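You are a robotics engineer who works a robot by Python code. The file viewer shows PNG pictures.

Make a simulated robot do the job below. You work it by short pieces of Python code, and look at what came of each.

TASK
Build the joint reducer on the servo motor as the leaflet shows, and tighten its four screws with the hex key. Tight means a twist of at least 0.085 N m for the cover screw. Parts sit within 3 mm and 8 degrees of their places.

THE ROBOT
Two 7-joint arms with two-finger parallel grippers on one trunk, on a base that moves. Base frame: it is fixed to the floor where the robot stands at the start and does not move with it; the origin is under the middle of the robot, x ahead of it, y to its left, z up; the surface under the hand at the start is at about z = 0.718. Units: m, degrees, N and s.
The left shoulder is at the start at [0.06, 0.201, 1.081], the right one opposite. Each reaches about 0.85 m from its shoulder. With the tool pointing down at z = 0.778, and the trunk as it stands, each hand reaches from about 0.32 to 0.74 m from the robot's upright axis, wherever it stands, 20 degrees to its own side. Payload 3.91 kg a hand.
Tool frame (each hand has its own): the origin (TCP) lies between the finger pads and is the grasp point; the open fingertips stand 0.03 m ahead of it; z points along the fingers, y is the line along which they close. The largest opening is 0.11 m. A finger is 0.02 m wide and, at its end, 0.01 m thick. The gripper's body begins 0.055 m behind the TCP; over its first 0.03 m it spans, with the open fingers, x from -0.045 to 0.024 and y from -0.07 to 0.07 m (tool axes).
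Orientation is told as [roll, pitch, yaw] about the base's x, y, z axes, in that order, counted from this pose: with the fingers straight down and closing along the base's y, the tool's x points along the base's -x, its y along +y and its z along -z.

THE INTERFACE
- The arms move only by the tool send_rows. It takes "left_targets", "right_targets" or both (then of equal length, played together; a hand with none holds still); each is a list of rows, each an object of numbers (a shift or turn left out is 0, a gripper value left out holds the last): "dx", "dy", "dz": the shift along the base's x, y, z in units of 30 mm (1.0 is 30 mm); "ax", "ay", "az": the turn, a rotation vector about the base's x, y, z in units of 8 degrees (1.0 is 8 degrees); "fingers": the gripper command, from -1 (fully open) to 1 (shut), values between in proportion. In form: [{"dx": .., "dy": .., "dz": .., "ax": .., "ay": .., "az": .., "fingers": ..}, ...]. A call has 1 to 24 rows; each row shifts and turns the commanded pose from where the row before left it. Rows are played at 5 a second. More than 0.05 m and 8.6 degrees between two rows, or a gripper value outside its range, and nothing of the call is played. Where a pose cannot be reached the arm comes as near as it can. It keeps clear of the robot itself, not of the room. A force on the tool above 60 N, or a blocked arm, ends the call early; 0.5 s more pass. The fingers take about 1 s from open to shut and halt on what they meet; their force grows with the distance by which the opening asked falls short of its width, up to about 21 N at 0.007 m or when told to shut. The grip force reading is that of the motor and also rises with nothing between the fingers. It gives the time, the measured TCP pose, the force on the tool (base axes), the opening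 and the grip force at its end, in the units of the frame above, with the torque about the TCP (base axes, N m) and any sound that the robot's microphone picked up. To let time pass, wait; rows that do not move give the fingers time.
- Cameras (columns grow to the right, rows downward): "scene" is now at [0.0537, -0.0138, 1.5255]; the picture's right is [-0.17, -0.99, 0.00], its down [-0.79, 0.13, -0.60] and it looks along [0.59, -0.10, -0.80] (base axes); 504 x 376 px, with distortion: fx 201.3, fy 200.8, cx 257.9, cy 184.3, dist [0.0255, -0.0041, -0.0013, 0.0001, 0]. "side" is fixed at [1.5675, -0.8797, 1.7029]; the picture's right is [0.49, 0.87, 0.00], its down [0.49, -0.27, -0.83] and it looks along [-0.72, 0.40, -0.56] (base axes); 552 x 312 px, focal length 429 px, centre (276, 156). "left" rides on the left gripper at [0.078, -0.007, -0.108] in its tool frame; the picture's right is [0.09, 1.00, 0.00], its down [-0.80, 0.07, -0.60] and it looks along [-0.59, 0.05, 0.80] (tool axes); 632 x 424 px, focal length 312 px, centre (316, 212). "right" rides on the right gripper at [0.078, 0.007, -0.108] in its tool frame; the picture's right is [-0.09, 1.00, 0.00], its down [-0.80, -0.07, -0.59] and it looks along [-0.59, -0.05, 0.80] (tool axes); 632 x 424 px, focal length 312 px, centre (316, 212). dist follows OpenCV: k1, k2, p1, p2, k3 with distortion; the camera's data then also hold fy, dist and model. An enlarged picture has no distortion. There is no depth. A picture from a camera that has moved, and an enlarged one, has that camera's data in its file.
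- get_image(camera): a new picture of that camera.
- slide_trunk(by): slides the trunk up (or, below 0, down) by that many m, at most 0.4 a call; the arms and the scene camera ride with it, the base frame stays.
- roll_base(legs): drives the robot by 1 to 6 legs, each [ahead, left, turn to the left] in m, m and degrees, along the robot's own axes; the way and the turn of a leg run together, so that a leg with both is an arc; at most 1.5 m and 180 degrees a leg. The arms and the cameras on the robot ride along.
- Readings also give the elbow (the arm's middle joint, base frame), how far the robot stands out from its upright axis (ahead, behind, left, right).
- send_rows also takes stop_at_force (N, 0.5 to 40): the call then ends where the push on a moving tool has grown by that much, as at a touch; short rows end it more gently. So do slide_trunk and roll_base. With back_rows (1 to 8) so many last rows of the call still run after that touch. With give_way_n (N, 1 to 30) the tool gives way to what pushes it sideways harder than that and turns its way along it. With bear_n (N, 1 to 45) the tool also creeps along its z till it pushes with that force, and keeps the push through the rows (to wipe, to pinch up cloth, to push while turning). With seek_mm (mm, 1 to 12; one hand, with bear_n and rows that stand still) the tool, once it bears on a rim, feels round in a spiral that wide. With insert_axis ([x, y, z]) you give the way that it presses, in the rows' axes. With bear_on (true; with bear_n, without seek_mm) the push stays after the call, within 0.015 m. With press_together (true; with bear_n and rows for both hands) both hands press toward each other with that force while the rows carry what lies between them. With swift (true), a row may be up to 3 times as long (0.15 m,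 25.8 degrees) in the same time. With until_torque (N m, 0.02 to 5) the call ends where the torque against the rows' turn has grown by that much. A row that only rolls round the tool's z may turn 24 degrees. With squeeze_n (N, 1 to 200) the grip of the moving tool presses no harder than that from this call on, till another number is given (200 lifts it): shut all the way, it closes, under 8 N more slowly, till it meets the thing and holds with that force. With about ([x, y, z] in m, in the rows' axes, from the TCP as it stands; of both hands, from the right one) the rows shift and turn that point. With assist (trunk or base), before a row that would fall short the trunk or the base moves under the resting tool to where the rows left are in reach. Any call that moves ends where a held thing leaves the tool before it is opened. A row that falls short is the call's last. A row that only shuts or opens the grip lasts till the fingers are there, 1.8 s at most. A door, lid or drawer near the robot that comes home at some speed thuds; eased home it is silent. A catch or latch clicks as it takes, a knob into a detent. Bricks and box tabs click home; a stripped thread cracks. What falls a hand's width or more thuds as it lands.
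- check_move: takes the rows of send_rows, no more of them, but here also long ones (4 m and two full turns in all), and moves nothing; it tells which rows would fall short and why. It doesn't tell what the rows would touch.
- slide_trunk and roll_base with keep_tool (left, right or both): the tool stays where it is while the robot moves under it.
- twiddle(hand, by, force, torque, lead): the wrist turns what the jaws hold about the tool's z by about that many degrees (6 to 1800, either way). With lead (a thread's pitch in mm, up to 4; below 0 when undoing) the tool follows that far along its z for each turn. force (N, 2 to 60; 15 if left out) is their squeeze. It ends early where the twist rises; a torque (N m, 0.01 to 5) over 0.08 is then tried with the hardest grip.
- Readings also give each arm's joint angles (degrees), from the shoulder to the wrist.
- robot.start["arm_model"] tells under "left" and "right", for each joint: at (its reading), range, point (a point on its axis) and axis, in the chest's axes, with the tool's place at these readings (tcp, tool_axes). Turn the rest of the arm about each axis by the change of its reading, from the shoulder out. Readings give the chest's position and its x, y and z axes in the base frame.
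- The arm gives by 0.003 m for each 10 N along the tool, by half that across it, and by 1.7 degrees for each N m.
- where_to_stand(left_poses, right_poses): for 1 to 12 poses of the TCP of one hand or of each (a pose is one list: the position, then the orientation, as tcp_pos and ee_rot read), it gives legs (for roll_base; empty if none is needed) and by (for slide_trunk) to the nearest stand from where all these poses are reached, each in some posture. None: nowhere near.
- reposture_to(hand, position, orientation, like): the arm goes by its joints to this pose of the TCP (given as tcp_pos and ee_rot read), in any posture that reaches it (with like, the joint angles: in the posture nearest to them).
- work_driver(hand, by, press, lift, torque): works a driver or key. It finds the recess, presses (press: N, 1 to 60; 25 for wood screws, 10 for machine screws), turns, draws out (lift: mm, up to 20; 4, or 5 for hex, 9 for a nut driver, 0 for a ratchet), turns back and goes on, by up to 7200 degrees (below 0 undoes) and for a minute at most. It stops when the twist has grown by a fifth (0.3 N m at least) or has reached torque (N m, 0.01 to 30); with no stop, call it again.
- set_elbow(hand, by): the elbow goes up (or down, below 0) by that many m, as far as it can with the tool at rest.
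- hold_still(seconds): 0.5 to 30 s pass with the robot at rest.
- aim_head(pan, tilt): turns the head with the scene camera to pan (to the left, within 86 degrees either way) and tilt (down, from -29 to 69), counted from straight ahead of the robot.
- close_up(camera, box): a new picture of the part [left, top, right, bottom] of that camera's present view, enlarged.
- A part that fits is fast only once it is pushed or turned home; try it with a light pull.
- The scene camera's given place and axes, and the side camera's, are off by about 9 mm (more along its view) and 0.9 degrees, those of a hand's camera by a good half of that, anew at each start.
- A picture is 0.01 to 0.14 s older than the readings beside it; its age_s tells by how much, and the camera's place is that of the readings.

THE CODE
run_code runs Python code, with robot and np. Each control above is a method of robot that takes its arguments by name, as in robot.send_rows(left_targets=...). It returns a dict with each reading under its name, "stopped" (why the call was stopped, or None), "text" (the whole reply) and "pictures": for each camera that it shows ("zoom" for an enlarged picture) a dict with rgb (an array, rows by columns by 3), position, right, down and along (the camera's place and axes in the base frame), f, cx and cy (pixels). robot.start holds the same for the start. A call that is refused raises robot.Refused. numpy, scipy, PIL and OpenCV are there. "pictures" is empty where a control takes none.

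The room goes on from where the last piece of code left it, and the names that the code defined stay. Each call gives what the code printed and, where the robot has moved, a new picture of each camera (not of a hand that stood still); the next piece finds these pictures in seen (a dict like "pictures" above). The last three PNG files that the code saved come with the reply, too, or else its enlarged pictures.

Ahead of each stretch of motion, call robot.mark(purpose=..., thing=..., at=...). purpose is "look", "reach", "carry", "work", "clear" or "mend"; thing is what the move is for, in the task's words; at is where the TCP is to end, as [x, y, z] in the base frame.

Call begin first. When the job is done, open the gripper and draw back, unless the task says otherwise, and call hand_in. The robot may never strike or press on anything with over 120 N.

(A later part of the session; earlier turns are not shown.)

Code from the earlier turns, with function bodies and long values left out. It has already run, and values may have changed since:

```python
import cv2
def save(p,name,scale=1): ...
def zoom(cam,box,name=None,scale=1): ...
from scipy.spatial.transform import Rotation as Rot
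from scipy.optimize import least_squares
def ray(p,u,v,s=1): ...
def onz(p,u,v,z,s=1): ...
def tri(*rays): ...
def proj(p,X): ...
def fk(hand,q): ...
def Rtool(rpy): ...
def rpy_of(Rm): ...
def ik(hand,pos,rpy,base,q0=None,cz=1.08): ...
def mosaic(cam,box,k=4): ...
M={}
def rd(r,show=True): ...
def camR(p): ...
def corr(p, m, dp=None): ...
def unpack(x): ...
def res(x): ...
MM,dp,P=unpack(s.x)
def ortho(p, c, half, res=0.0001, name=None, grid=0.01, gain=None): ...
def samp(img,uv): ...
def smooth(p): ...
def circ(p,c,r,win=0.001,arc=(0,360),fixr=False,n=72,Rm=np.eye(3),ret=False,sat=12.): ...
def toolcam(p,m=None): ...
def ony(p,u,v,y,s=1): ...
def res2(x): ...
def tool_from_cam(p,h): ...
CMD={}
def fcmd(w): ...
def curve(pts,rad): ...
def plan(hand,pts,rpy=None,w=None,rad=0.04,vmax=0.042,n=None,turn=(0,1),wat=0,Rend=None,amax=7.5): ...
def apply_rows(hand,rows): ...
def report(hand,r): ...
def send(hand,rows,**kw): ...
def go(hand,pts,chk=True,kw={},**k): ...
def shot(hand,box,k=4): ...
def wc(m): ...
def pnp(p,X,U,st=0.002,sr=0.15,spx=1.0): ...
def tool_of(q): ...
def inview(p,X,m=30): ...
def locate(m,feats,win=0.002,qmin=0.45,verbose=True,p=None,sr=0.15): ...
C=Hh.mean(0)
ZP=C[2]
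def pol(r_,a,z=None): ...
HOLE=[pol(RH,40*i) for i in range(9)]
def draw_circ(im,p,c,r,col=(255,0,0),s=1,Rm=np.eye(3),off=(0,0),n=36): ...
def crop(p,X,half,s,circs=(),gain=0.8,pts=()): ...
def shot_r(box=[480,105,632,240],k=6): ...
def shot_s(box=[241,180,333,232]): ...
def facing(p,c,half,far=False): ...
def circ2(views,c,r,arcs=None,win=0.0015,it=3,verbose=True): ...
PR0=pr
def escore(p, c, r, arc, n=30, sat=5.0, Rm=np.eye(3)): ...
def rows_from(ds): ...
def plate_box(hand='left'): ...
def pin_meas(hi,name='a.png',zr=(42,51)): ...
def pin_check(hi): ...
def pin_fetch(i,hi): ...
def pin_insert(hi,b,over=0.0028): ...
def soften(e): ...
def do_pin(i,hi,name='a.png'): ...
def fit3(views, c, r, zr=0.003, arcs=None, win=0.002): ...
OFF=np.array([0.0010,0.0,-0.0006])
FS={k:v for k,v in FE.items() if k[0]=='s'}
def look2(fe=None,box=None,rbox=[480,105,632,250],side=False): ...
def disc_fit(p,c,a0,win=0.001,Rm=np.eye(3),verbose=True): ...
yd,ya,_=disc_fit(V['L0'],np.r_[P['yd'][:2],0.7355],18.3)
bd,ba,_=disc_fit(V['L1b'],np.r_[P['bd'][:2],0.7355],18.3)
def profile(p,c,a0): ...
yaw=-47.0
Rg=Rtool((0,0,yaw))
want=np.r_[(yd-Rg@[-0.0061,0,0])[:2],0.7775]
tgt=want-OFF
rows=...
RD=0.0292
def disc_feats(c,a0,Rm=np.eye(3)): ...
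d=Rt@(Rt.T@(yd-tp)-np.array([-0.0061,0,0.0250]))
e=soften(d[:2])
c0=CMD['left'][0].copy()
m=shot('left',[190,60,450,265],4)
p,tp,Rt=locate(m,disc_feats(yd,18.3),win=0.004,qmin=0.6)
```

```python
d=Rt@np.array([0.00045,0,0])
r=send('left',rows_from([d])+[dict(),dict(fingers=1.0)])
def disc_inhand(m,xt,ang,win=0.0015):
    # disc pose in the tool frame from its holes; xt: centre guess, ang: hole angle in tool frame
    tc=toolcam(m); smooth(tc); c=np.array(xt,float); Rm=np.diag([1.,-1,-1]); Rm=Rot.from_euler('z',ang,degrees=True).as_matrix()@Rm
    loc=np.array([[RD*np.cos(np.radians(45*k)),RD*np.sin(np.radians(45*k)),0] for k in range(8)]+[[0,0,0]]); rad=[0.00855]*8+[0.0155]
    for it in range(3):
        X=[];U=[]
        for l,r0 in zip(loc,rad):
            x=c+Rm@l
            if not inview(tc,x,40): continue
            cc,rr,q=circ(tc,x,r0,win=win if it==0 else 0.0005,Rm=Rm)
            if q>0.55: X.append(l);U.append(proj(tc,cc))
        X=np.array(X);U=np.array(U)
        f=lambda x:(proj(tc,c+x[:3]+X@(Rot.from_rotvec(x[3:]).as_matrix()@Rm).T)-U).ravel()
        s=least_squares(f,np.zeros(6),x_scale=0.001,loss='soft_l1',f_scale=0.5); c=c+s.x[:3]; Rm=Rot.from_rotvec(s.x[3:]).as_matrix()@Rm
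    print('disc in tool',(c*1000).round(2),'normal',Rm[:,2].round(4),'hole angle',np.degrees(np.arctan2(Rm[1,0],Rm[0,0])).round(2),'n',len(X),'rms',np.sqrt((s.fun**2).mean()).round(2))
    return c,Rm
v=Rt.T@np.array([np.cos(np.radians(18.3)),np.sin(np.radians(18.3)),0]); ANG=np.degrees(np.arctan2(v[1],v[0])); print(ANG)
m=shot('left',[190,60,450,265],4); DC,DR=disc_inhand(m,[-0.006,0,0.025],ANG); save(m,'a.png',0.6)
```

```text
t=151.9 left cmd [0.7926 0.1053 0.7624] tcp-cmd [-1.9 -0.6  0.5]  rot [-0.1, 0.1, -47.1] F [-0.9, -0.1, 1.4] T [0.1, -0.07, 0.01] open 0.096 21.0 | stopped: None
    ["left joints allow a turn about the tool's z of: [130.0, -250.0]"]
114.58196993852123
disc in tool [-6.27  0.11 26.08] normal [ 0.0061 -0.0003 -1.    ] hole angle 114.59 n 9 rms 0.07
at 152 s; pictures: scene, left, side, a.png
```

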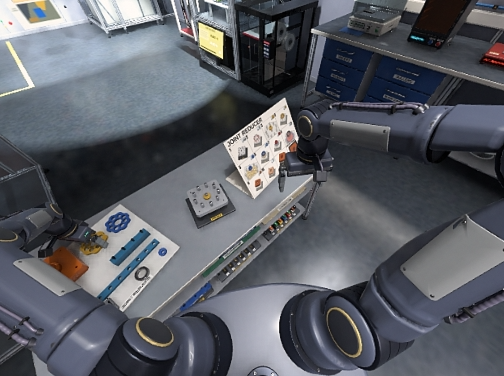

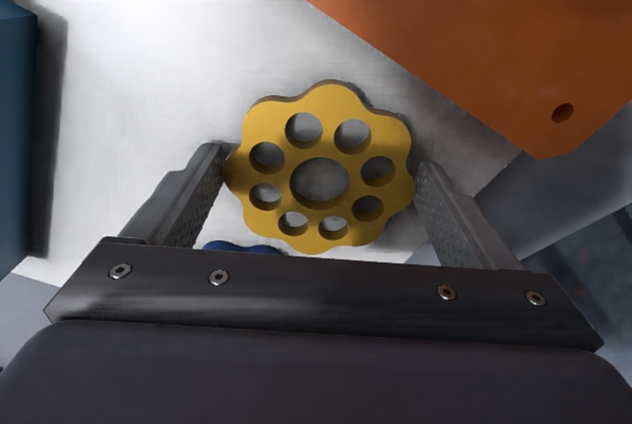

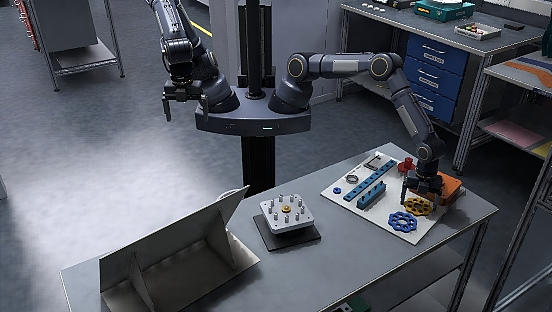

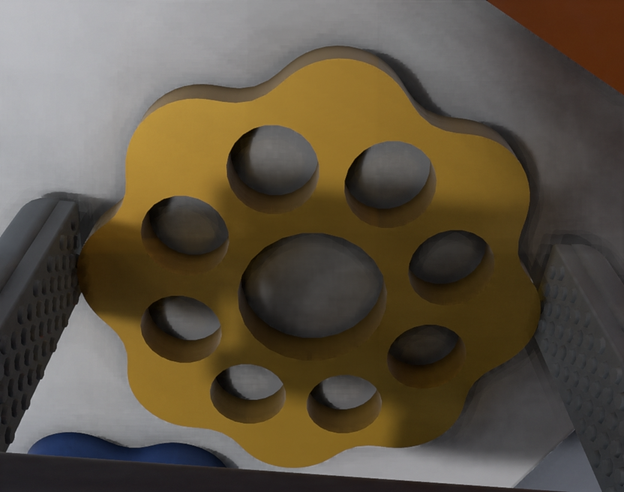

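```python
YC=pol(0.003,0)
yaw=-29.55; Rg=Rtool((0,0,yaw))
tgt=np.r_[(YC-Rg@DC)[:2],0.867]-OFF
c0=CMD['left'][0].copy()
robot.mark(purpose='carry',thing='yellow disc',at=[tgt[0],tgt[1],0.831])
rows=plan('left',[[c0[0],c0[1],0.885],[tgt[0],tgt[1],0.895],tgt],rad=[0.07,0.025,0],vmax=0.042,rpy=(0,0,yaw),turn=(0.25,0.85))
print(len(rows))
r=send('left',rows+rows_from([[0,0,-0.003],[0,0,-0.002]]))
m=shot('left',[130,0,520,265],4); DC,DR=disc_inhand(m,DC,ANG); p,tp,Rt=locate(m,FS,win=0.0035,qmin=0.6); save(m,'a.png')
```

```text
22
t=157.9 left cmd [ 0.6506 -0.344   0.8626] tcp-cmd [-1.5  0.3 -3.1]  rot [-0.1, -0.1, -29.7] F [0.4, -0.4, -2.9] T [0.01, 0.04, -0.02] open 0.096 20.4 | stopped: None
    ["left joints allow a turn about the tool's z of: [210.0, -200.0]"]
disc in tool [-6.26  0.1  26.03] normal [ 0.0061 -0.     -1.    ] hole angle 114.64 n 9 rms 0.11
located by ['s0', 's3'] rms px 0.06 shift [ 1.63 -0.52 -0.71] [-0.01 -0.02  0.03] tool [ 0.6518 -0.3438  0.8618] [ -0.03  -0.14 -29.73] tool-cmd [ 1.19  0.23 -0.83]
at 158 s; pictures: scene, left, side, a.png
```

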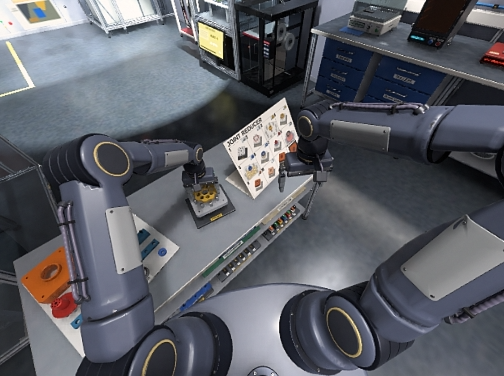

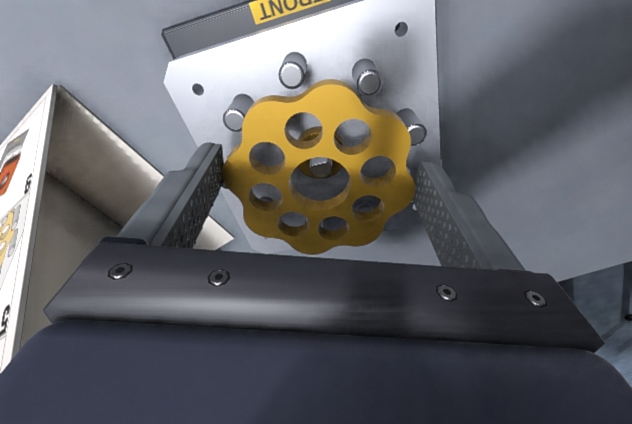

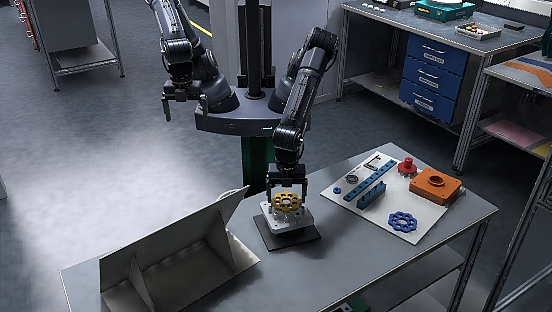

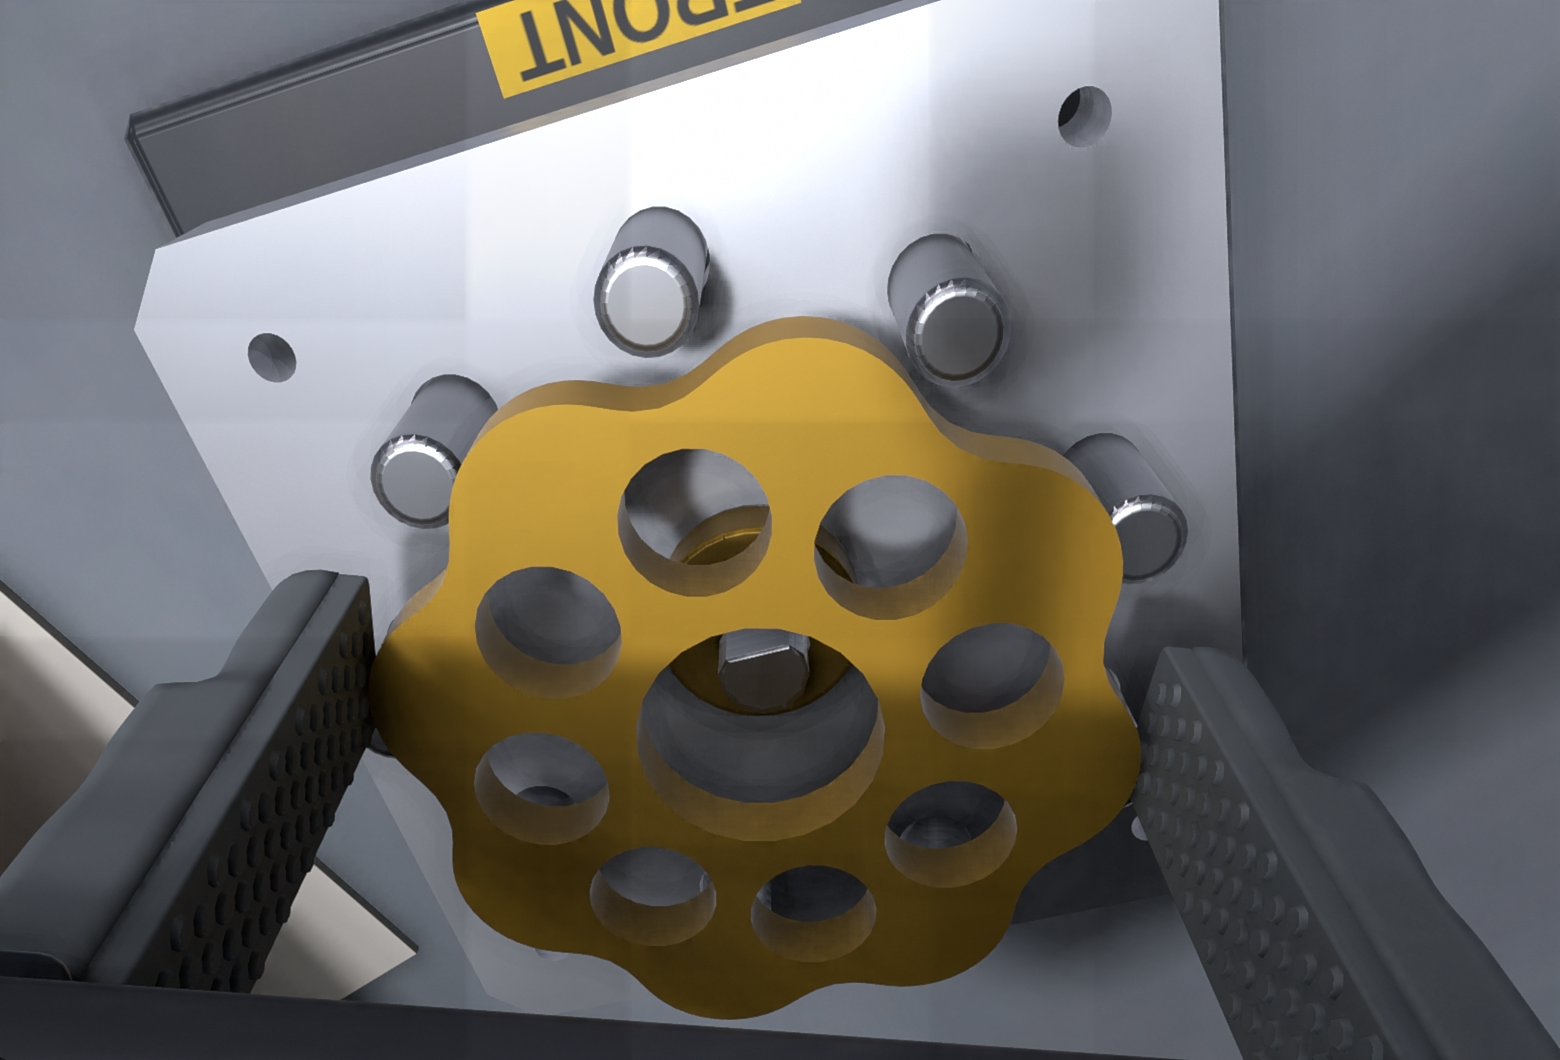

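```python
def disc_state(tp,Rt,target,a_t=170.7):
    c=tp+Rt@DC; Rw=Rt@DR; a=np.degrees(np.arctan2(Rw[1,0],Rw[0,0])); da=(a-a_t+22.5)%45-22.5
    print('disc-target mm',((c-target)*1000).round(2),'turn err',round(da,2),'normal',Rw[:,2].round(4)); return c,Rw,a,da
FS2=dict(FS); 
for i,o in ((0,(-0.24,-0.12)),(1,(0.21,-0.2)),(2,(0.12,-0.24)),(7,(0.13,0.48)),(8,(-0.04,-0.01))): FS2['t%d'%i]=(HOLE[i]+np.r_[o,24.0]/1000,0.0046,False)
p,tp,Rt=locate(m,FS2,win=0.0035,qmin=0.6)
c,Rw,a,da=disc_state(tp,Rt,YC)
mr=shot_r([470,105,632,260]); pr=corr(mr,np.zeros(6))|{k:PR0[k] for k in('position','right','down','along')}
c2,a2,_=disc_fit(pr,c,a); print('right cam: ',((c2-YC)*1000).round(2),a2-35.7)
ps=shot_s(); c3,a3,_=disc_fit(ps,c,a); print('side cam: ',((c3-YC)*1000).round(2),a3-35.7)
save(np.hstack([crop(pr,C+[0,0,0.025],350,1),crop(ps,C+[0,0,0.025],140,2.5)]),'a.png')
```

```text
located by ['s0', 's3', 't0', 't1', 't8'] rms px 0.56 shift [ 1.83 -0.44 -0.73] [-0.03  0.03  0.03] tool [ 0.6519 -0.3438  0.8617] [ -0.08  -0.1  -29.72] tool-cmd [ 1.29  0.28 -0.91]
disc-target mm [ 0.28  0.2  39.78] turn err -0.06 normal [-0.0061  0.0051  1.    ]
disc centre [ 0.6578 -0.3467  0.8357] bore 31.09 0.97 hole circle 29.26 angle 35.72 n [0 1 2 3 4 7] rms 0.063
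right cam:  [ 0.6   0.32 39.78] 0.018689221859190752
disc centre [ 0.6569 -0.3467  0.8357] bore 30.9 0.9 hole circle 29.08 angle 35.64 n [0 1 2 3 4 5 6 7] rms 0.038
side cam:  [-0.29  0.34 39.78] -0.05596385994333275
at 158 s; pictures: a.png
```

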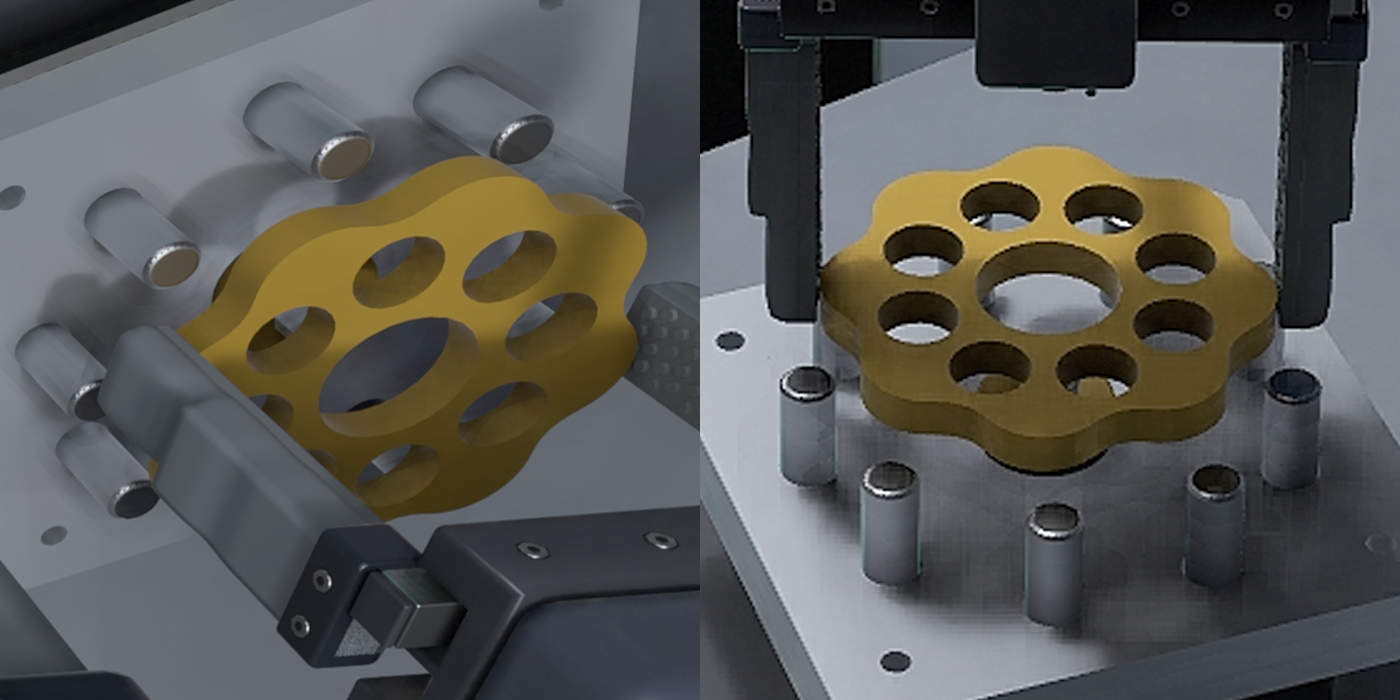

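```python
robot.mark(purpose='work',thing='yellow disc',at=[tp[0],tp[1],0.831])
rows=rows_from([[0,-0.0001,-0.0015],[0,-0.0001,-0.002],[0,0,-0.002],[0,0,-0.0015],[0,0,-0.0015],[0,0,-0.0015],[0,0,-0.002],[0,0,-0.003],[0,0,-0.002],[0,0,-0.001]])
for k in(0,1): rows[k]['ax']=0.13/8; rows[k]['ay']=0.15/8
r=send('left',rows+[dict(),dict()],stop_at_force=6)
def disc_look(target,name='a.png',fe=None):
    global DC,DR
    m=shot('left',[130,0,520,265],4); DC,DR=disc_inhand(m,DC,ANG); p,tp,Rt=locate(m,fe or FS,win=0.0035,qmin=0.6); save(m,name,0.6)
    return (p,tp,Rt)+disc_state(tp,Rt,target)
p,tp,Rt,c,Rw,a,da=disc_look(YC)
```

```text
t=160.5 left cmd [ 0.6506 -0.3442  0.8446] tcp-cmd [-0.5 -0.8 -0.5]  rot [-0.1, 0.5, -29.7] F [-0.2, 0.1, -2.5] T [-0.01, 0.01, -0.04] open 0.096 20.3 | stopped: None
    ["left joints allow a turn about the tool's z of: [210.0, -190.0]"]
disc in tool [-6.27  0.1  26.07] normal [ 0.0064  0.0006 -1.    ] hole angle 114.64 n 9 rms 0.08
located by ['s0', 's3'] rms px 0.13 shift [ 1.95 -1.89  0.38] [-0.04 -0.02  0.07] tool [ 0.652  -0.3444  0.8442] [  0.08   0.37 -29.74] tool-cmd [ 1.37 -0.19 -0.41]
disc-target mm [ 0.22 -0.3  22.19] turn err -0.09 normal [-0.0003 -0.0008  1.    ]
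at 161 s; pictures: scene, left, side, a.png
```

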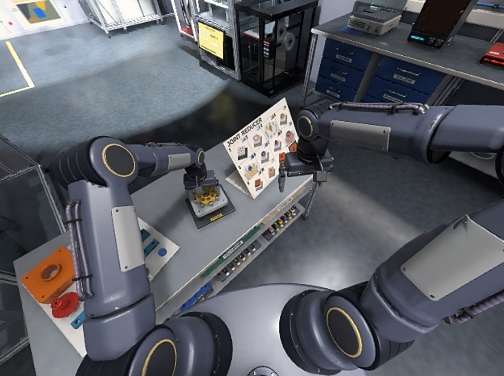

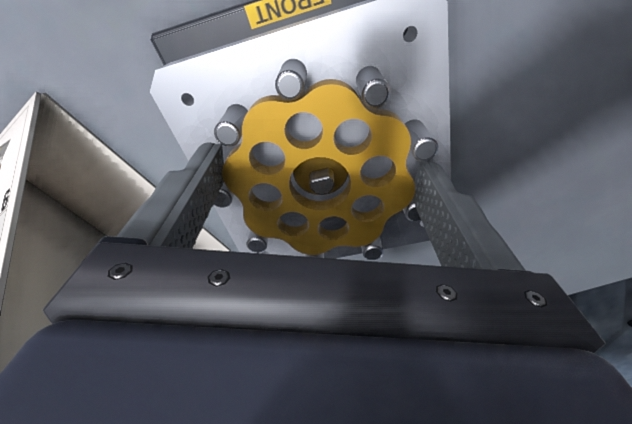

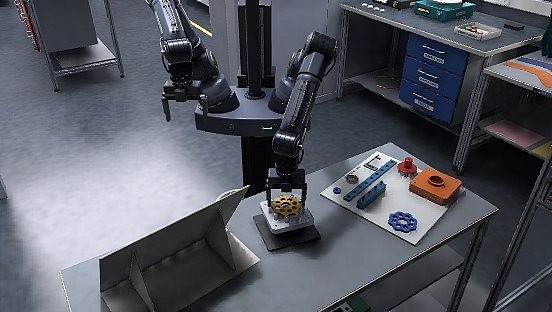

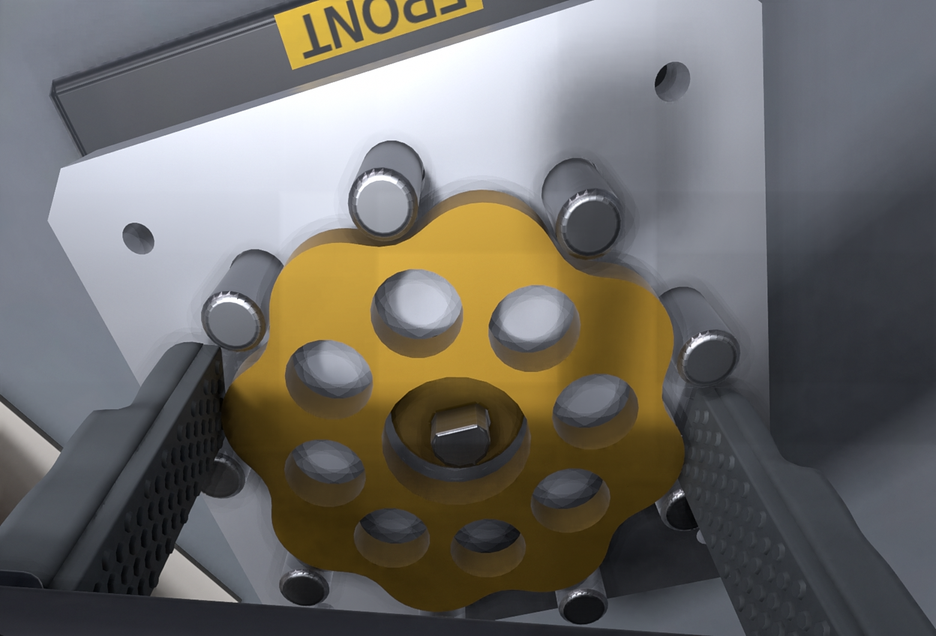

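```python
rows=rows_from([[0,0.0001,-0.0015],[0,0.0001,-0.0015],[0,0,-0.0015],[0,0,-0.0015],[0,0,-0.002],[0,0,-0.0025],[0,0,-0.002],[0,0,-0.0015],[0,0,-0.001]])
r=send('left',rows+[dict(),dict()],stop_at_force=9)
p,tp,Rt,c,Rw,a,da=disc_look(YC)
```

```text
t=162.4 left cmd [ 0.6506 -0.344   0.8296] tcp-cmd [-1.4  0.8  9.5]  rot [-0.1, 0.5, -29.7] F [1.3, -0.2, -1.6] T [0.0, 0.0, 0.0] open 0.096 20.6 | stopped: stopped in row 7 (left hand): the force on the tool changed by as much as was asked; the commanded pose now lies on the row's line, as far along as the tool got
    ["left joints allow a turn about the tool's z of: [210.0, -190.0]", "stopped in row 7 (left hand): the force on the tool changed by as much as was asked; the commanded pose now lies on the row's line, as far along as the tool got"]
disc in tool [-6.23  0.13 25.79] normal [-0.0024  0.0057 -1.    ] hole angle 114.73 n 9 rms 0.08
located by ['s0', 's3'] rms px 0.02 shift [ 0.76 -0.43  0.89] [-0.01 -0.01 -0.01] tool [ 0.6523 -0.3438  0.8394] [ -0.02   0.34 -29.74] tool-cmd [1.64 0.28 9.83]
disc-target mm [ 0.46  0.37 17.71] turn err -0.17 normal [0.0103 0.0012 0.9999]
at 162 s; pictures: scene, left, side, a.png
```

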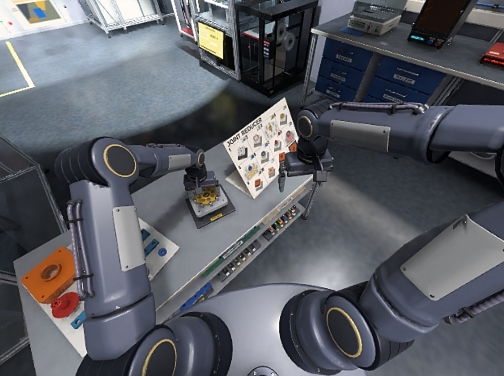

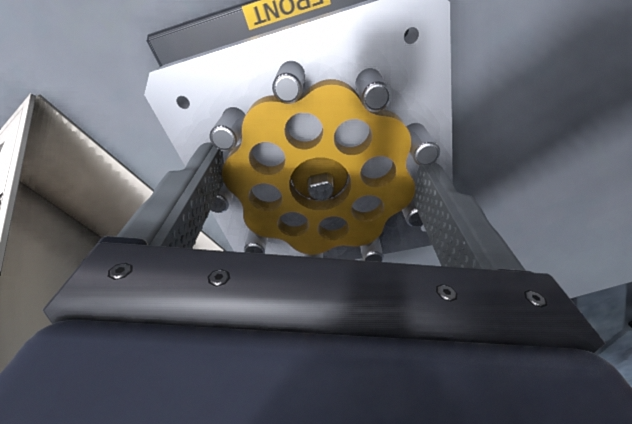

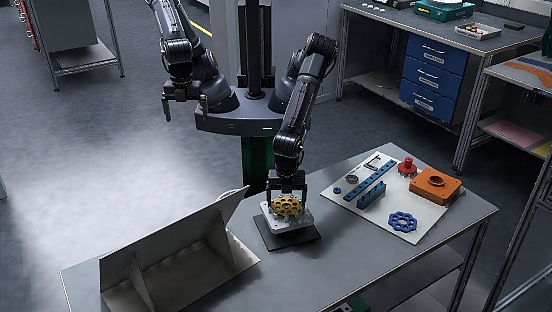

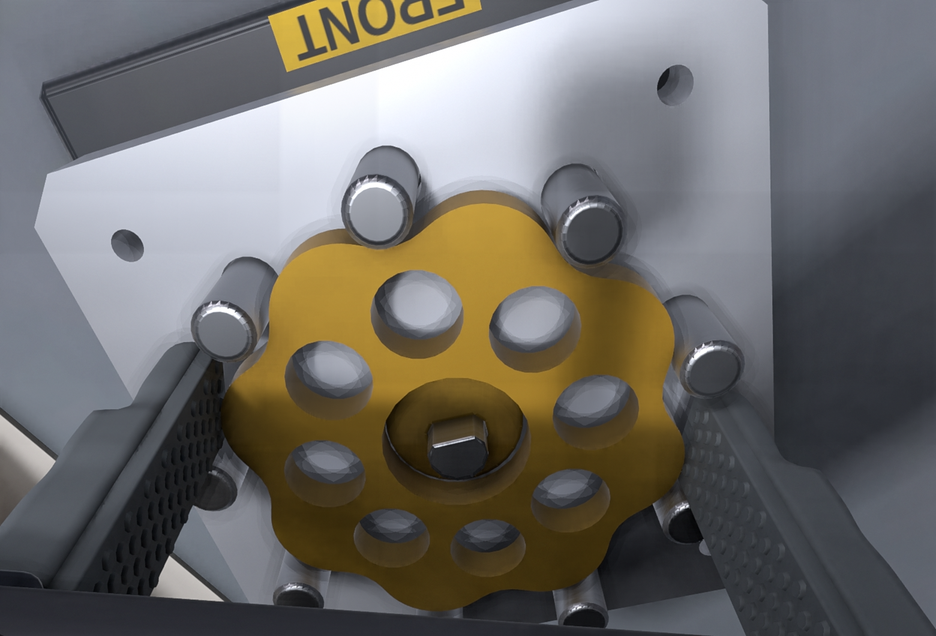

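```python
m6=shot('left',[268,140,373,215],6); m6['position']=m['position'] if False else m6['position']
p6=dict(m6); p6.update({k:p[k] for k in('position','right','down','along')})
zc=ZP+0.0088
cc,rr,q=circ(p6,np.r_[YC[:2],zc],0.0148,win=0.0006,arc=(-100,40)); print('cam far edge',((cc-YC)*1000).round(2),rr*2,q)
o=ortho(p6,np.r_[YC[:2],zc],0.02,0.00004,grid=0.001,gain=0.5)
draw=lambda im,c,r,col:[cv2.circle(im,(int(500-(c[1]-YC[1]+r*np.sin(t))/0.00004),int(500-(c[0]-YC[0]+r*np.cos(t))/0.00004)),1,col,-1) for t in np.linspace(0,6.28,60)]
draw(o,YC,0.015,(255,0,0)); draw(o,c,0.0155,(0,255,0))
mr=shot_r([470,105,632,260]); pr=corr(mr,np.zeros(6))|{k:PR0[k] for k in('position','right','down','along')}
save(np.hstack([o,crop(pr,C+[0,0,0.015],125,4,gain=0.6)]),'a.png')
```

```text
cam far edge [0.21 0.11 8.8 ] 0.029880677636502383 0.9444444444444444
Traceback (most recent call last):
  File "code56", line 10, in <module>
    save(np.hstack([o,crop(pr,C+[0,0,0.015],125,4,gain=0.6)]),'a.png')
         ~~~~~~~~~^^^^^^^^^^^^^^^^^^^^^^^^^^^^^^^^^^^^^^^^^^^
ValueError: all the input array dimensions except for the concatenation axis must match exactly, but along dimension 0, the array at index 0 has size 999 and the array at index 1 has size 1000
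at 162 s; pictures: 578_zoom.png, 579_zoom.png, 580_zoom.png
```

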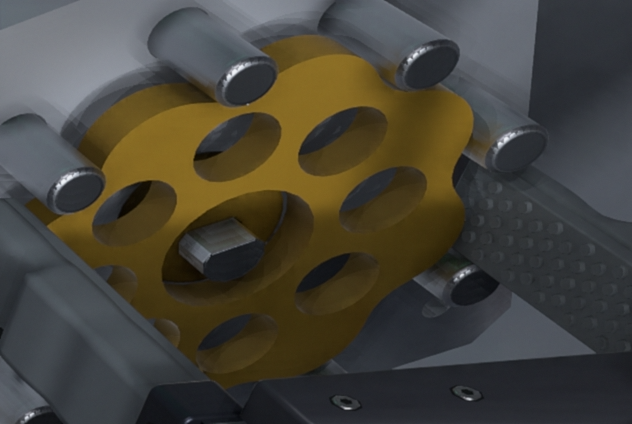

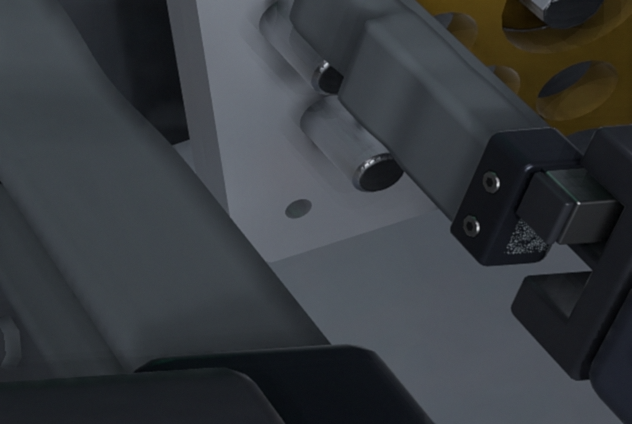

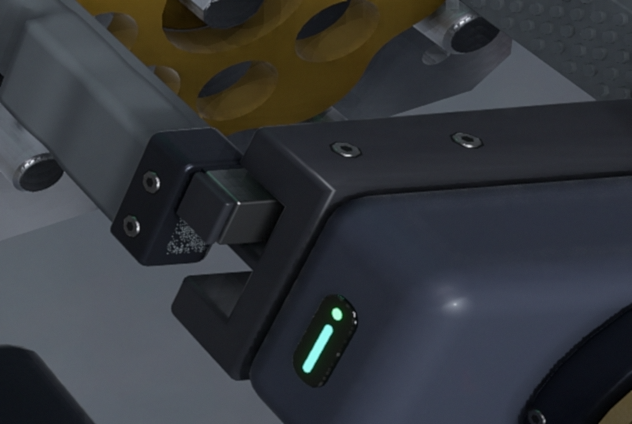

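```python
def hs(*ims):
    h=max(i.shape[0] for i in ims); return np.hstack([np.pad(i,((0,h-i.shape[0]),(0,0),(0,0))) for i in ims])
save(hs(o,crop(pr,C+[0,0,0.015],110,4,gain=0.6)),'a.png')
```

```text
at 162 s; pictures: a.png
```

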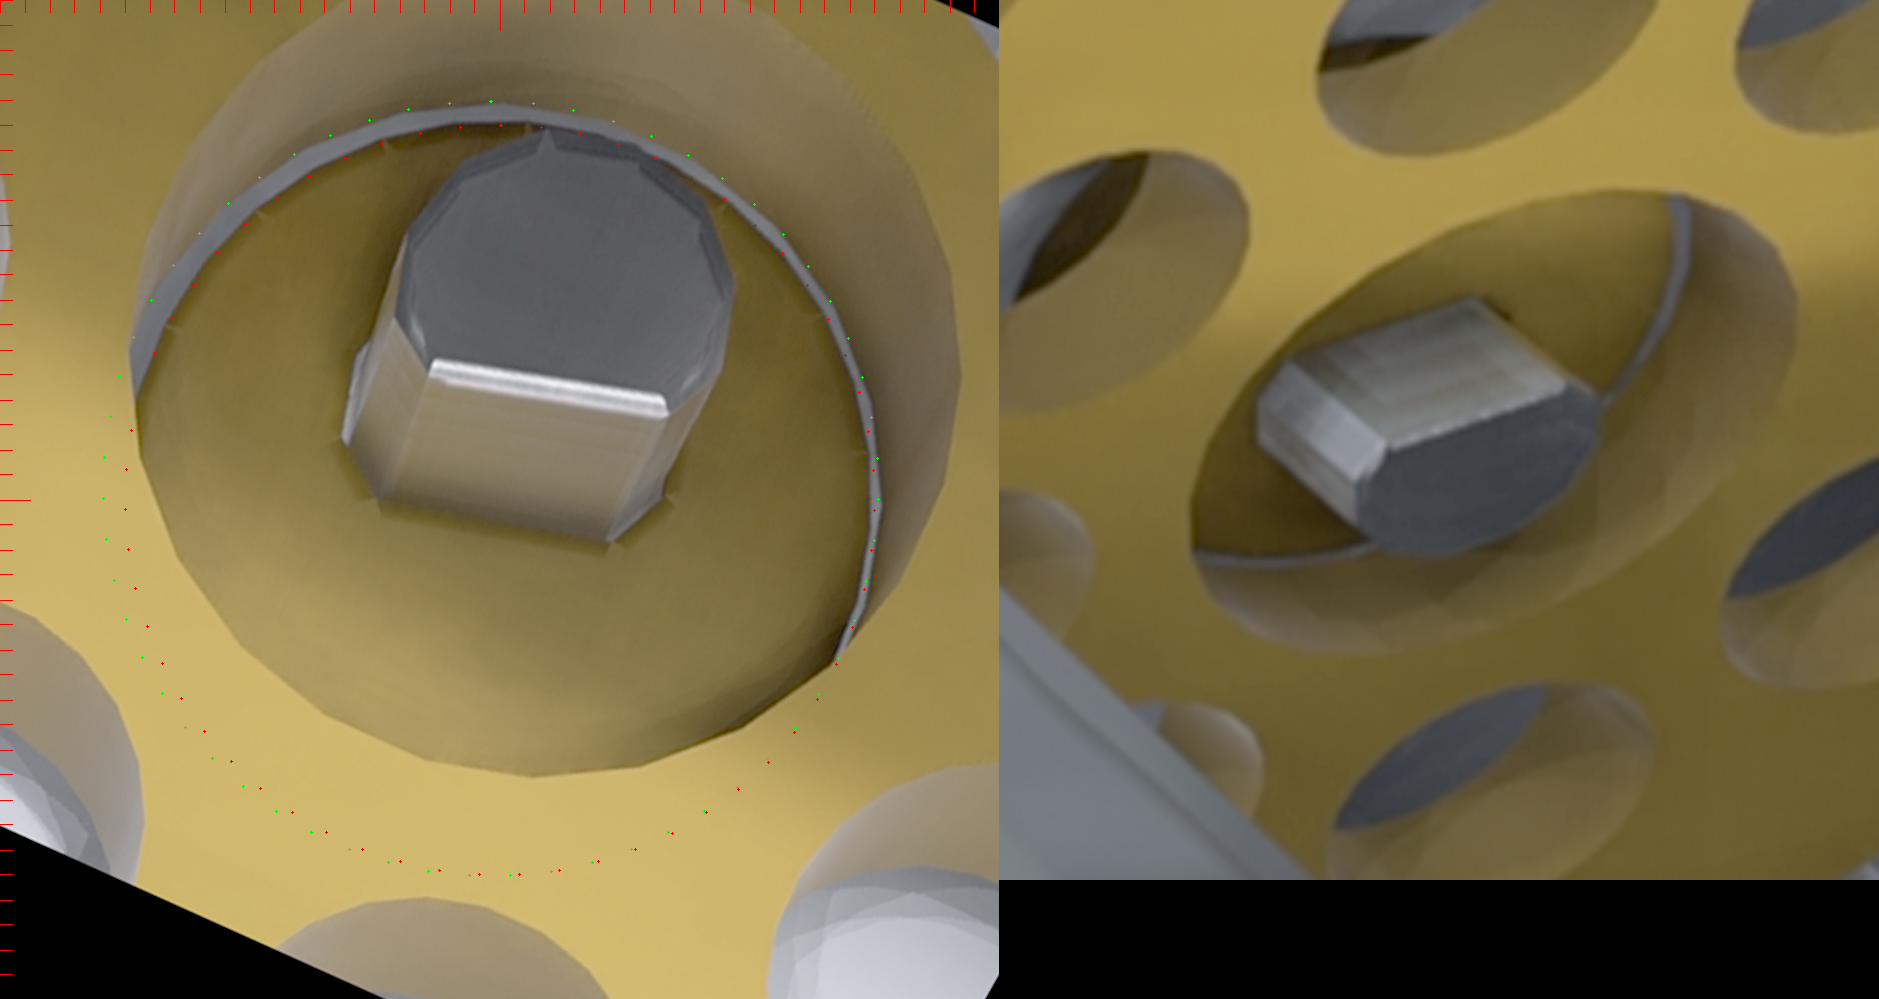

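```python
CMD['left'][0][2]=tp[2]+0.0005
rows=rows_from([[-0.0003,-0.0002,0],[-0.0001,-0.0001,-0.0008],[0,0,-0.001],[0,0,-0.0015],[0,0,-0.002],[0,0,-0.002],[0,0,-0.002],[0,0,-0.0015]])
r=send('left',rows+[dict(),dict()],stop_at_force=9)
p,tp,Rt,c,Rw,a,da=disc_look(YC)
```

```text
t=164.6 left cmd [ 0.6502 -0.3443  0.8291] tcp-cmd [-0.5  0.5  1. ]  rot [0.3, 0.4, -29.7] F [2.2, 2.5, 3.8] T [-0.16, 0.06, 0.06] open 0.096 20.9 | stopped: None
    ["left joints allow a turn about the tool's z of: [210.0, -190.0]"]
disc in tool [-6.17  0.14 25.73] normal [ 0.0105  0.006  -0.9999] hole angle 114.77 n 9 rms 0.09
located by ['s0', 's3'] rms px 0.04 shift [ 1.69 -0.74  0.24] [-0.01 -0.02  0.02] tool [ 0.6516 -0.3448  0.8303] [  0.18   0.31 -29.74] tool-cmd [ 1.32 -0.42  1.22]
disc-target mm [-0.25 -0.53  8.69] turn err -0.21 normal [-0.0031  0.005   1.    ]
at 165 s; pictures: scene, left, side, a.png
```

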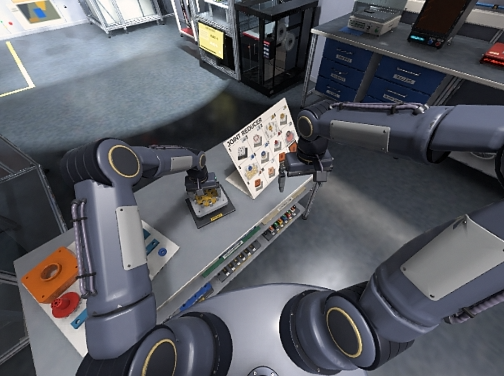

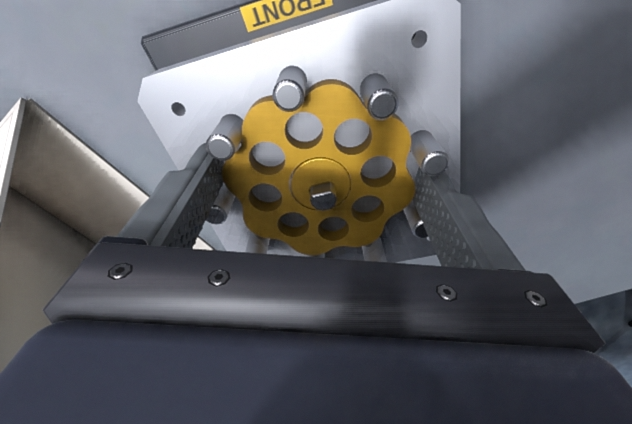

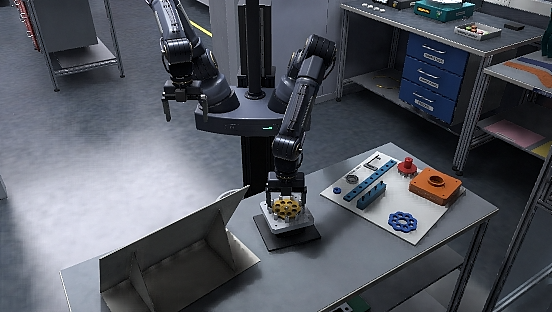

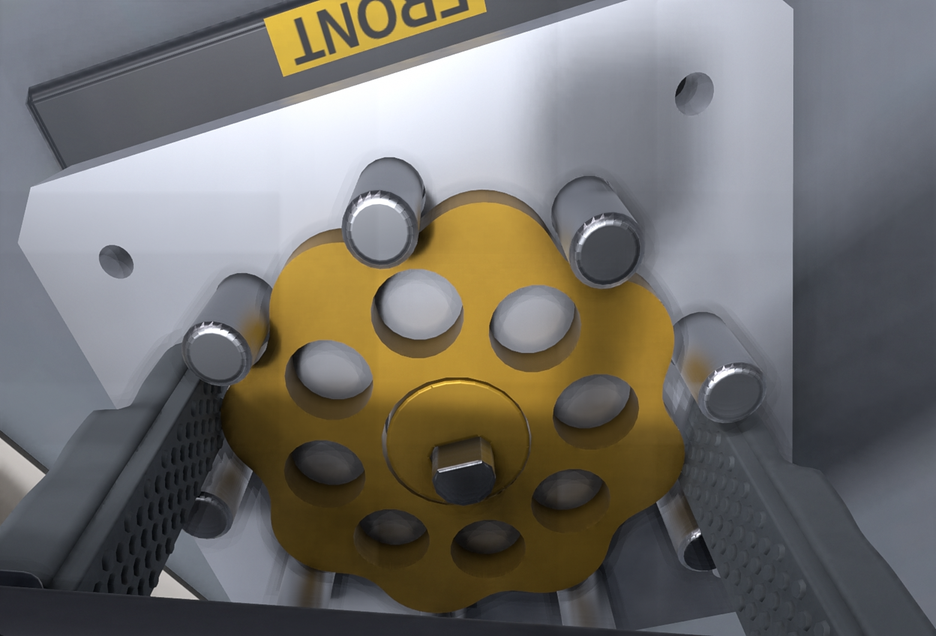

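```python
c0=CMD['left'][0].copy()
robot.mark(purpose='clear',thing='yellow disc',at=[c0[0],c0[1],0.88])
send('left',[dict(fingers=-1.0)])
sh=CMD['left'][1]@np.array([0.0015,0,0])
yaw=46.7; want=np.r_[P['bc'][:2],0.7775]; tgt=want-OFF
robot.mark(purpose='reach',thing='blue cam',at=[want[0],want[1],0.760])
first=rows_from([sh*0.6+[0,0,0.003],sh*0.4+[0,0,0.006],[0,0,0.009],[0,0,0.012]])
sv=[CMD['left'][0].copy(),CMD['left'][1].copy()]; apply_rows('left',first); c1=CMD['left'][0].copy()
rows=plan('left',[[c1[0],c1[1],0.895],[tgt[0],tgt[1],0.87],tgt+[0,0,0.005]],rad=[0.025,0.06,0],vmax=0.048,rpy=(0,0,yaw),w=0.040,wat=0.2,turn=(0.15,0.95),amax=8.4)+rows_from([[0,0,-0.003],[0,0,-0.002]])
CMD['left']=sv; rows=first+rows
print(len(rows),robot.check_move(left_targets=rows[:24])['text'])
r=send('left',rows)
m=shot('left',[200,40,632,265],4); M['Lbc']=m; save(m,'a.png',0.7)
```

```text
t=165.8 left cmd [ 0.6502 -0.3443  0.8291] tcp-cmd [-0.8  0.4  1.4]  rot [0.3, 0.5, -29.7] F [0.2, -0.7, 0.2] T [-0.01, 0.0, 0.01] open 0.1098 0.0 | stopped: None
    ["left joints allow a turn about the tool's z of: [210.0, -190.0]"]
22 every row is in reach
t=170.6 left cmd [ 0.5877 -0.0911  0.7781] tcp-cmd [-1.4  2.1 -1.8]  rot [0.2, 0.2, 46.5] F [-0.1, -0.4, 0.6] T [-0.02, 0.03, 0.03] open 0.04 0.1 | stopped: None
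    ["left joints allow a turn about the tool's z of: [290.0, -170.0]"]
at 171 s; pictures: scene, left, side, a.png
```

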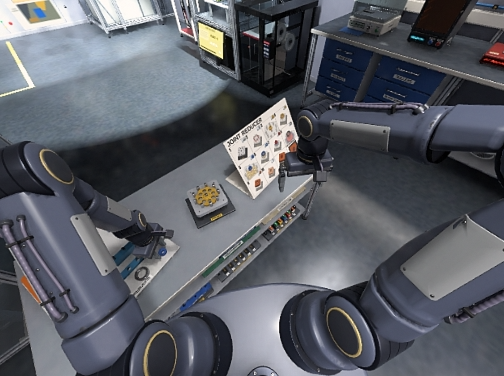

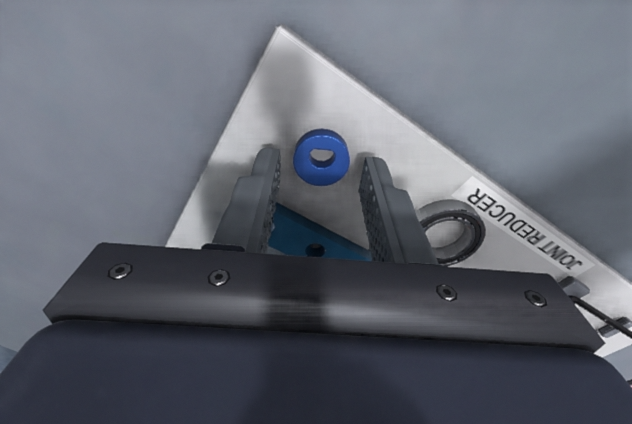

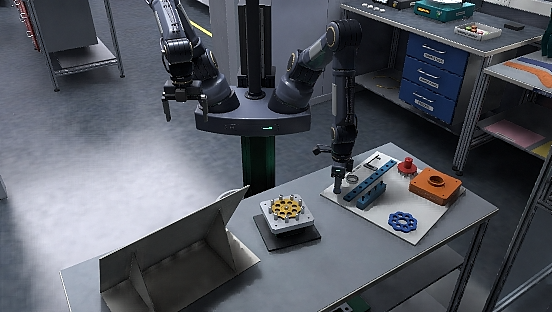

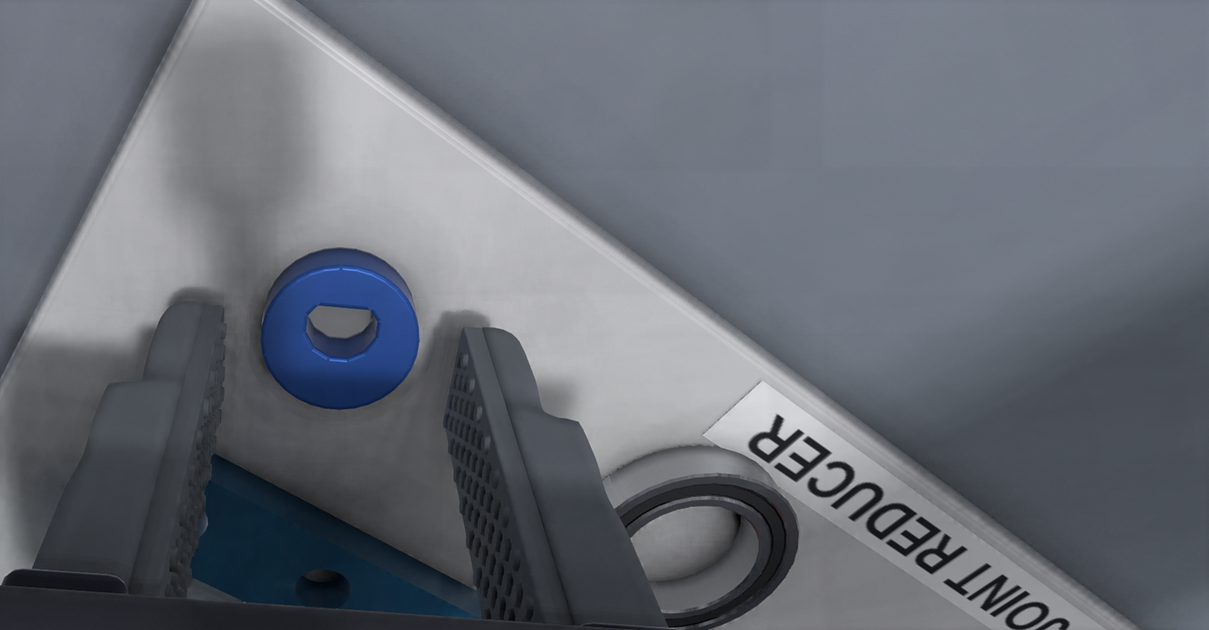

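```python
def round_in_tool(m,guess,R_,win=0.003,arc=(0,360)):
    # centre of a level circle of known radius, in the tool frame, from one picture
    tc=toolcam(m); Rt=tool_from_cam(m,m['cam'])[1]; Rm=Rt.T; c=np.array(guess,float); r=R_
    for it in range(3):
        c,r,q=circ(tc,c,R_,win=win if it==0 else 0.0005,Rm=Rm,arc=arc); c=tc['position']+(c-tc['position'])*R_/r
    return c,q
c,q=round_in_tool(m,[0,0,0.042],0.0150); print(c*1000,q)
pc,Rc=tool_from_cam(m,'left'); print(pc,pc+Rc@c)
p=wc(m); o=ortho(p,pc+Rc@c,0.02,0.00005,grid=0.001,gain=0.6)
ps=shot_s(); mr=shot_r(); pr=corr(mr,np.zeros(6))|{k:PR0[k] for k in('position','right','down','along')}
for i in range(9):
    t_=circ2([pr,ps],HOLE[i]+[0,0,0.0243],0.0048,win=0.001,verbose=False); print(i,((t_-HOLE[i])*1000).round(1),end='; ')
print(); c2,a2,_=disc_fit(pr,YC+[0,0,0.009],35.7); print((c2-YC)*1000)
save(hs(o,crop(pr,C+[0,0,0.012],350,1.1)),'a.png')
```

```text
[-0.4867  0.2962 40.1092] 0.7083333333333334
[ 0.5868 -0.0891  0.777 ] [ 0.5867 -0.0885  0.7369]
0 [-0.1 -0.  24.2]; 1 [ 0.2 -0.4 23.9]; 2 [ 0.3 -0.5 23.9]; 3 [-0.  -0.6 23.9]; 4 [ 0.5 -0.2 23.9]; 5 [ 0.5 -0.2 23.8]; 6 [ 0.4  0.2 23.9]; 7 [ 0.3  0.5 24. ]; 8 [ 0.3  0.2 24.1]; 
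disc centre [ 0.6566 -0.3477  0.8049] bore 30.51 0.61 hole circle 29.13 angle 35.52 n [0 1 2 3 4 5 6 7] rms 0.018
[-0.5809 -0.7034  9.    ]
at 171 s; pictures: a.png
```

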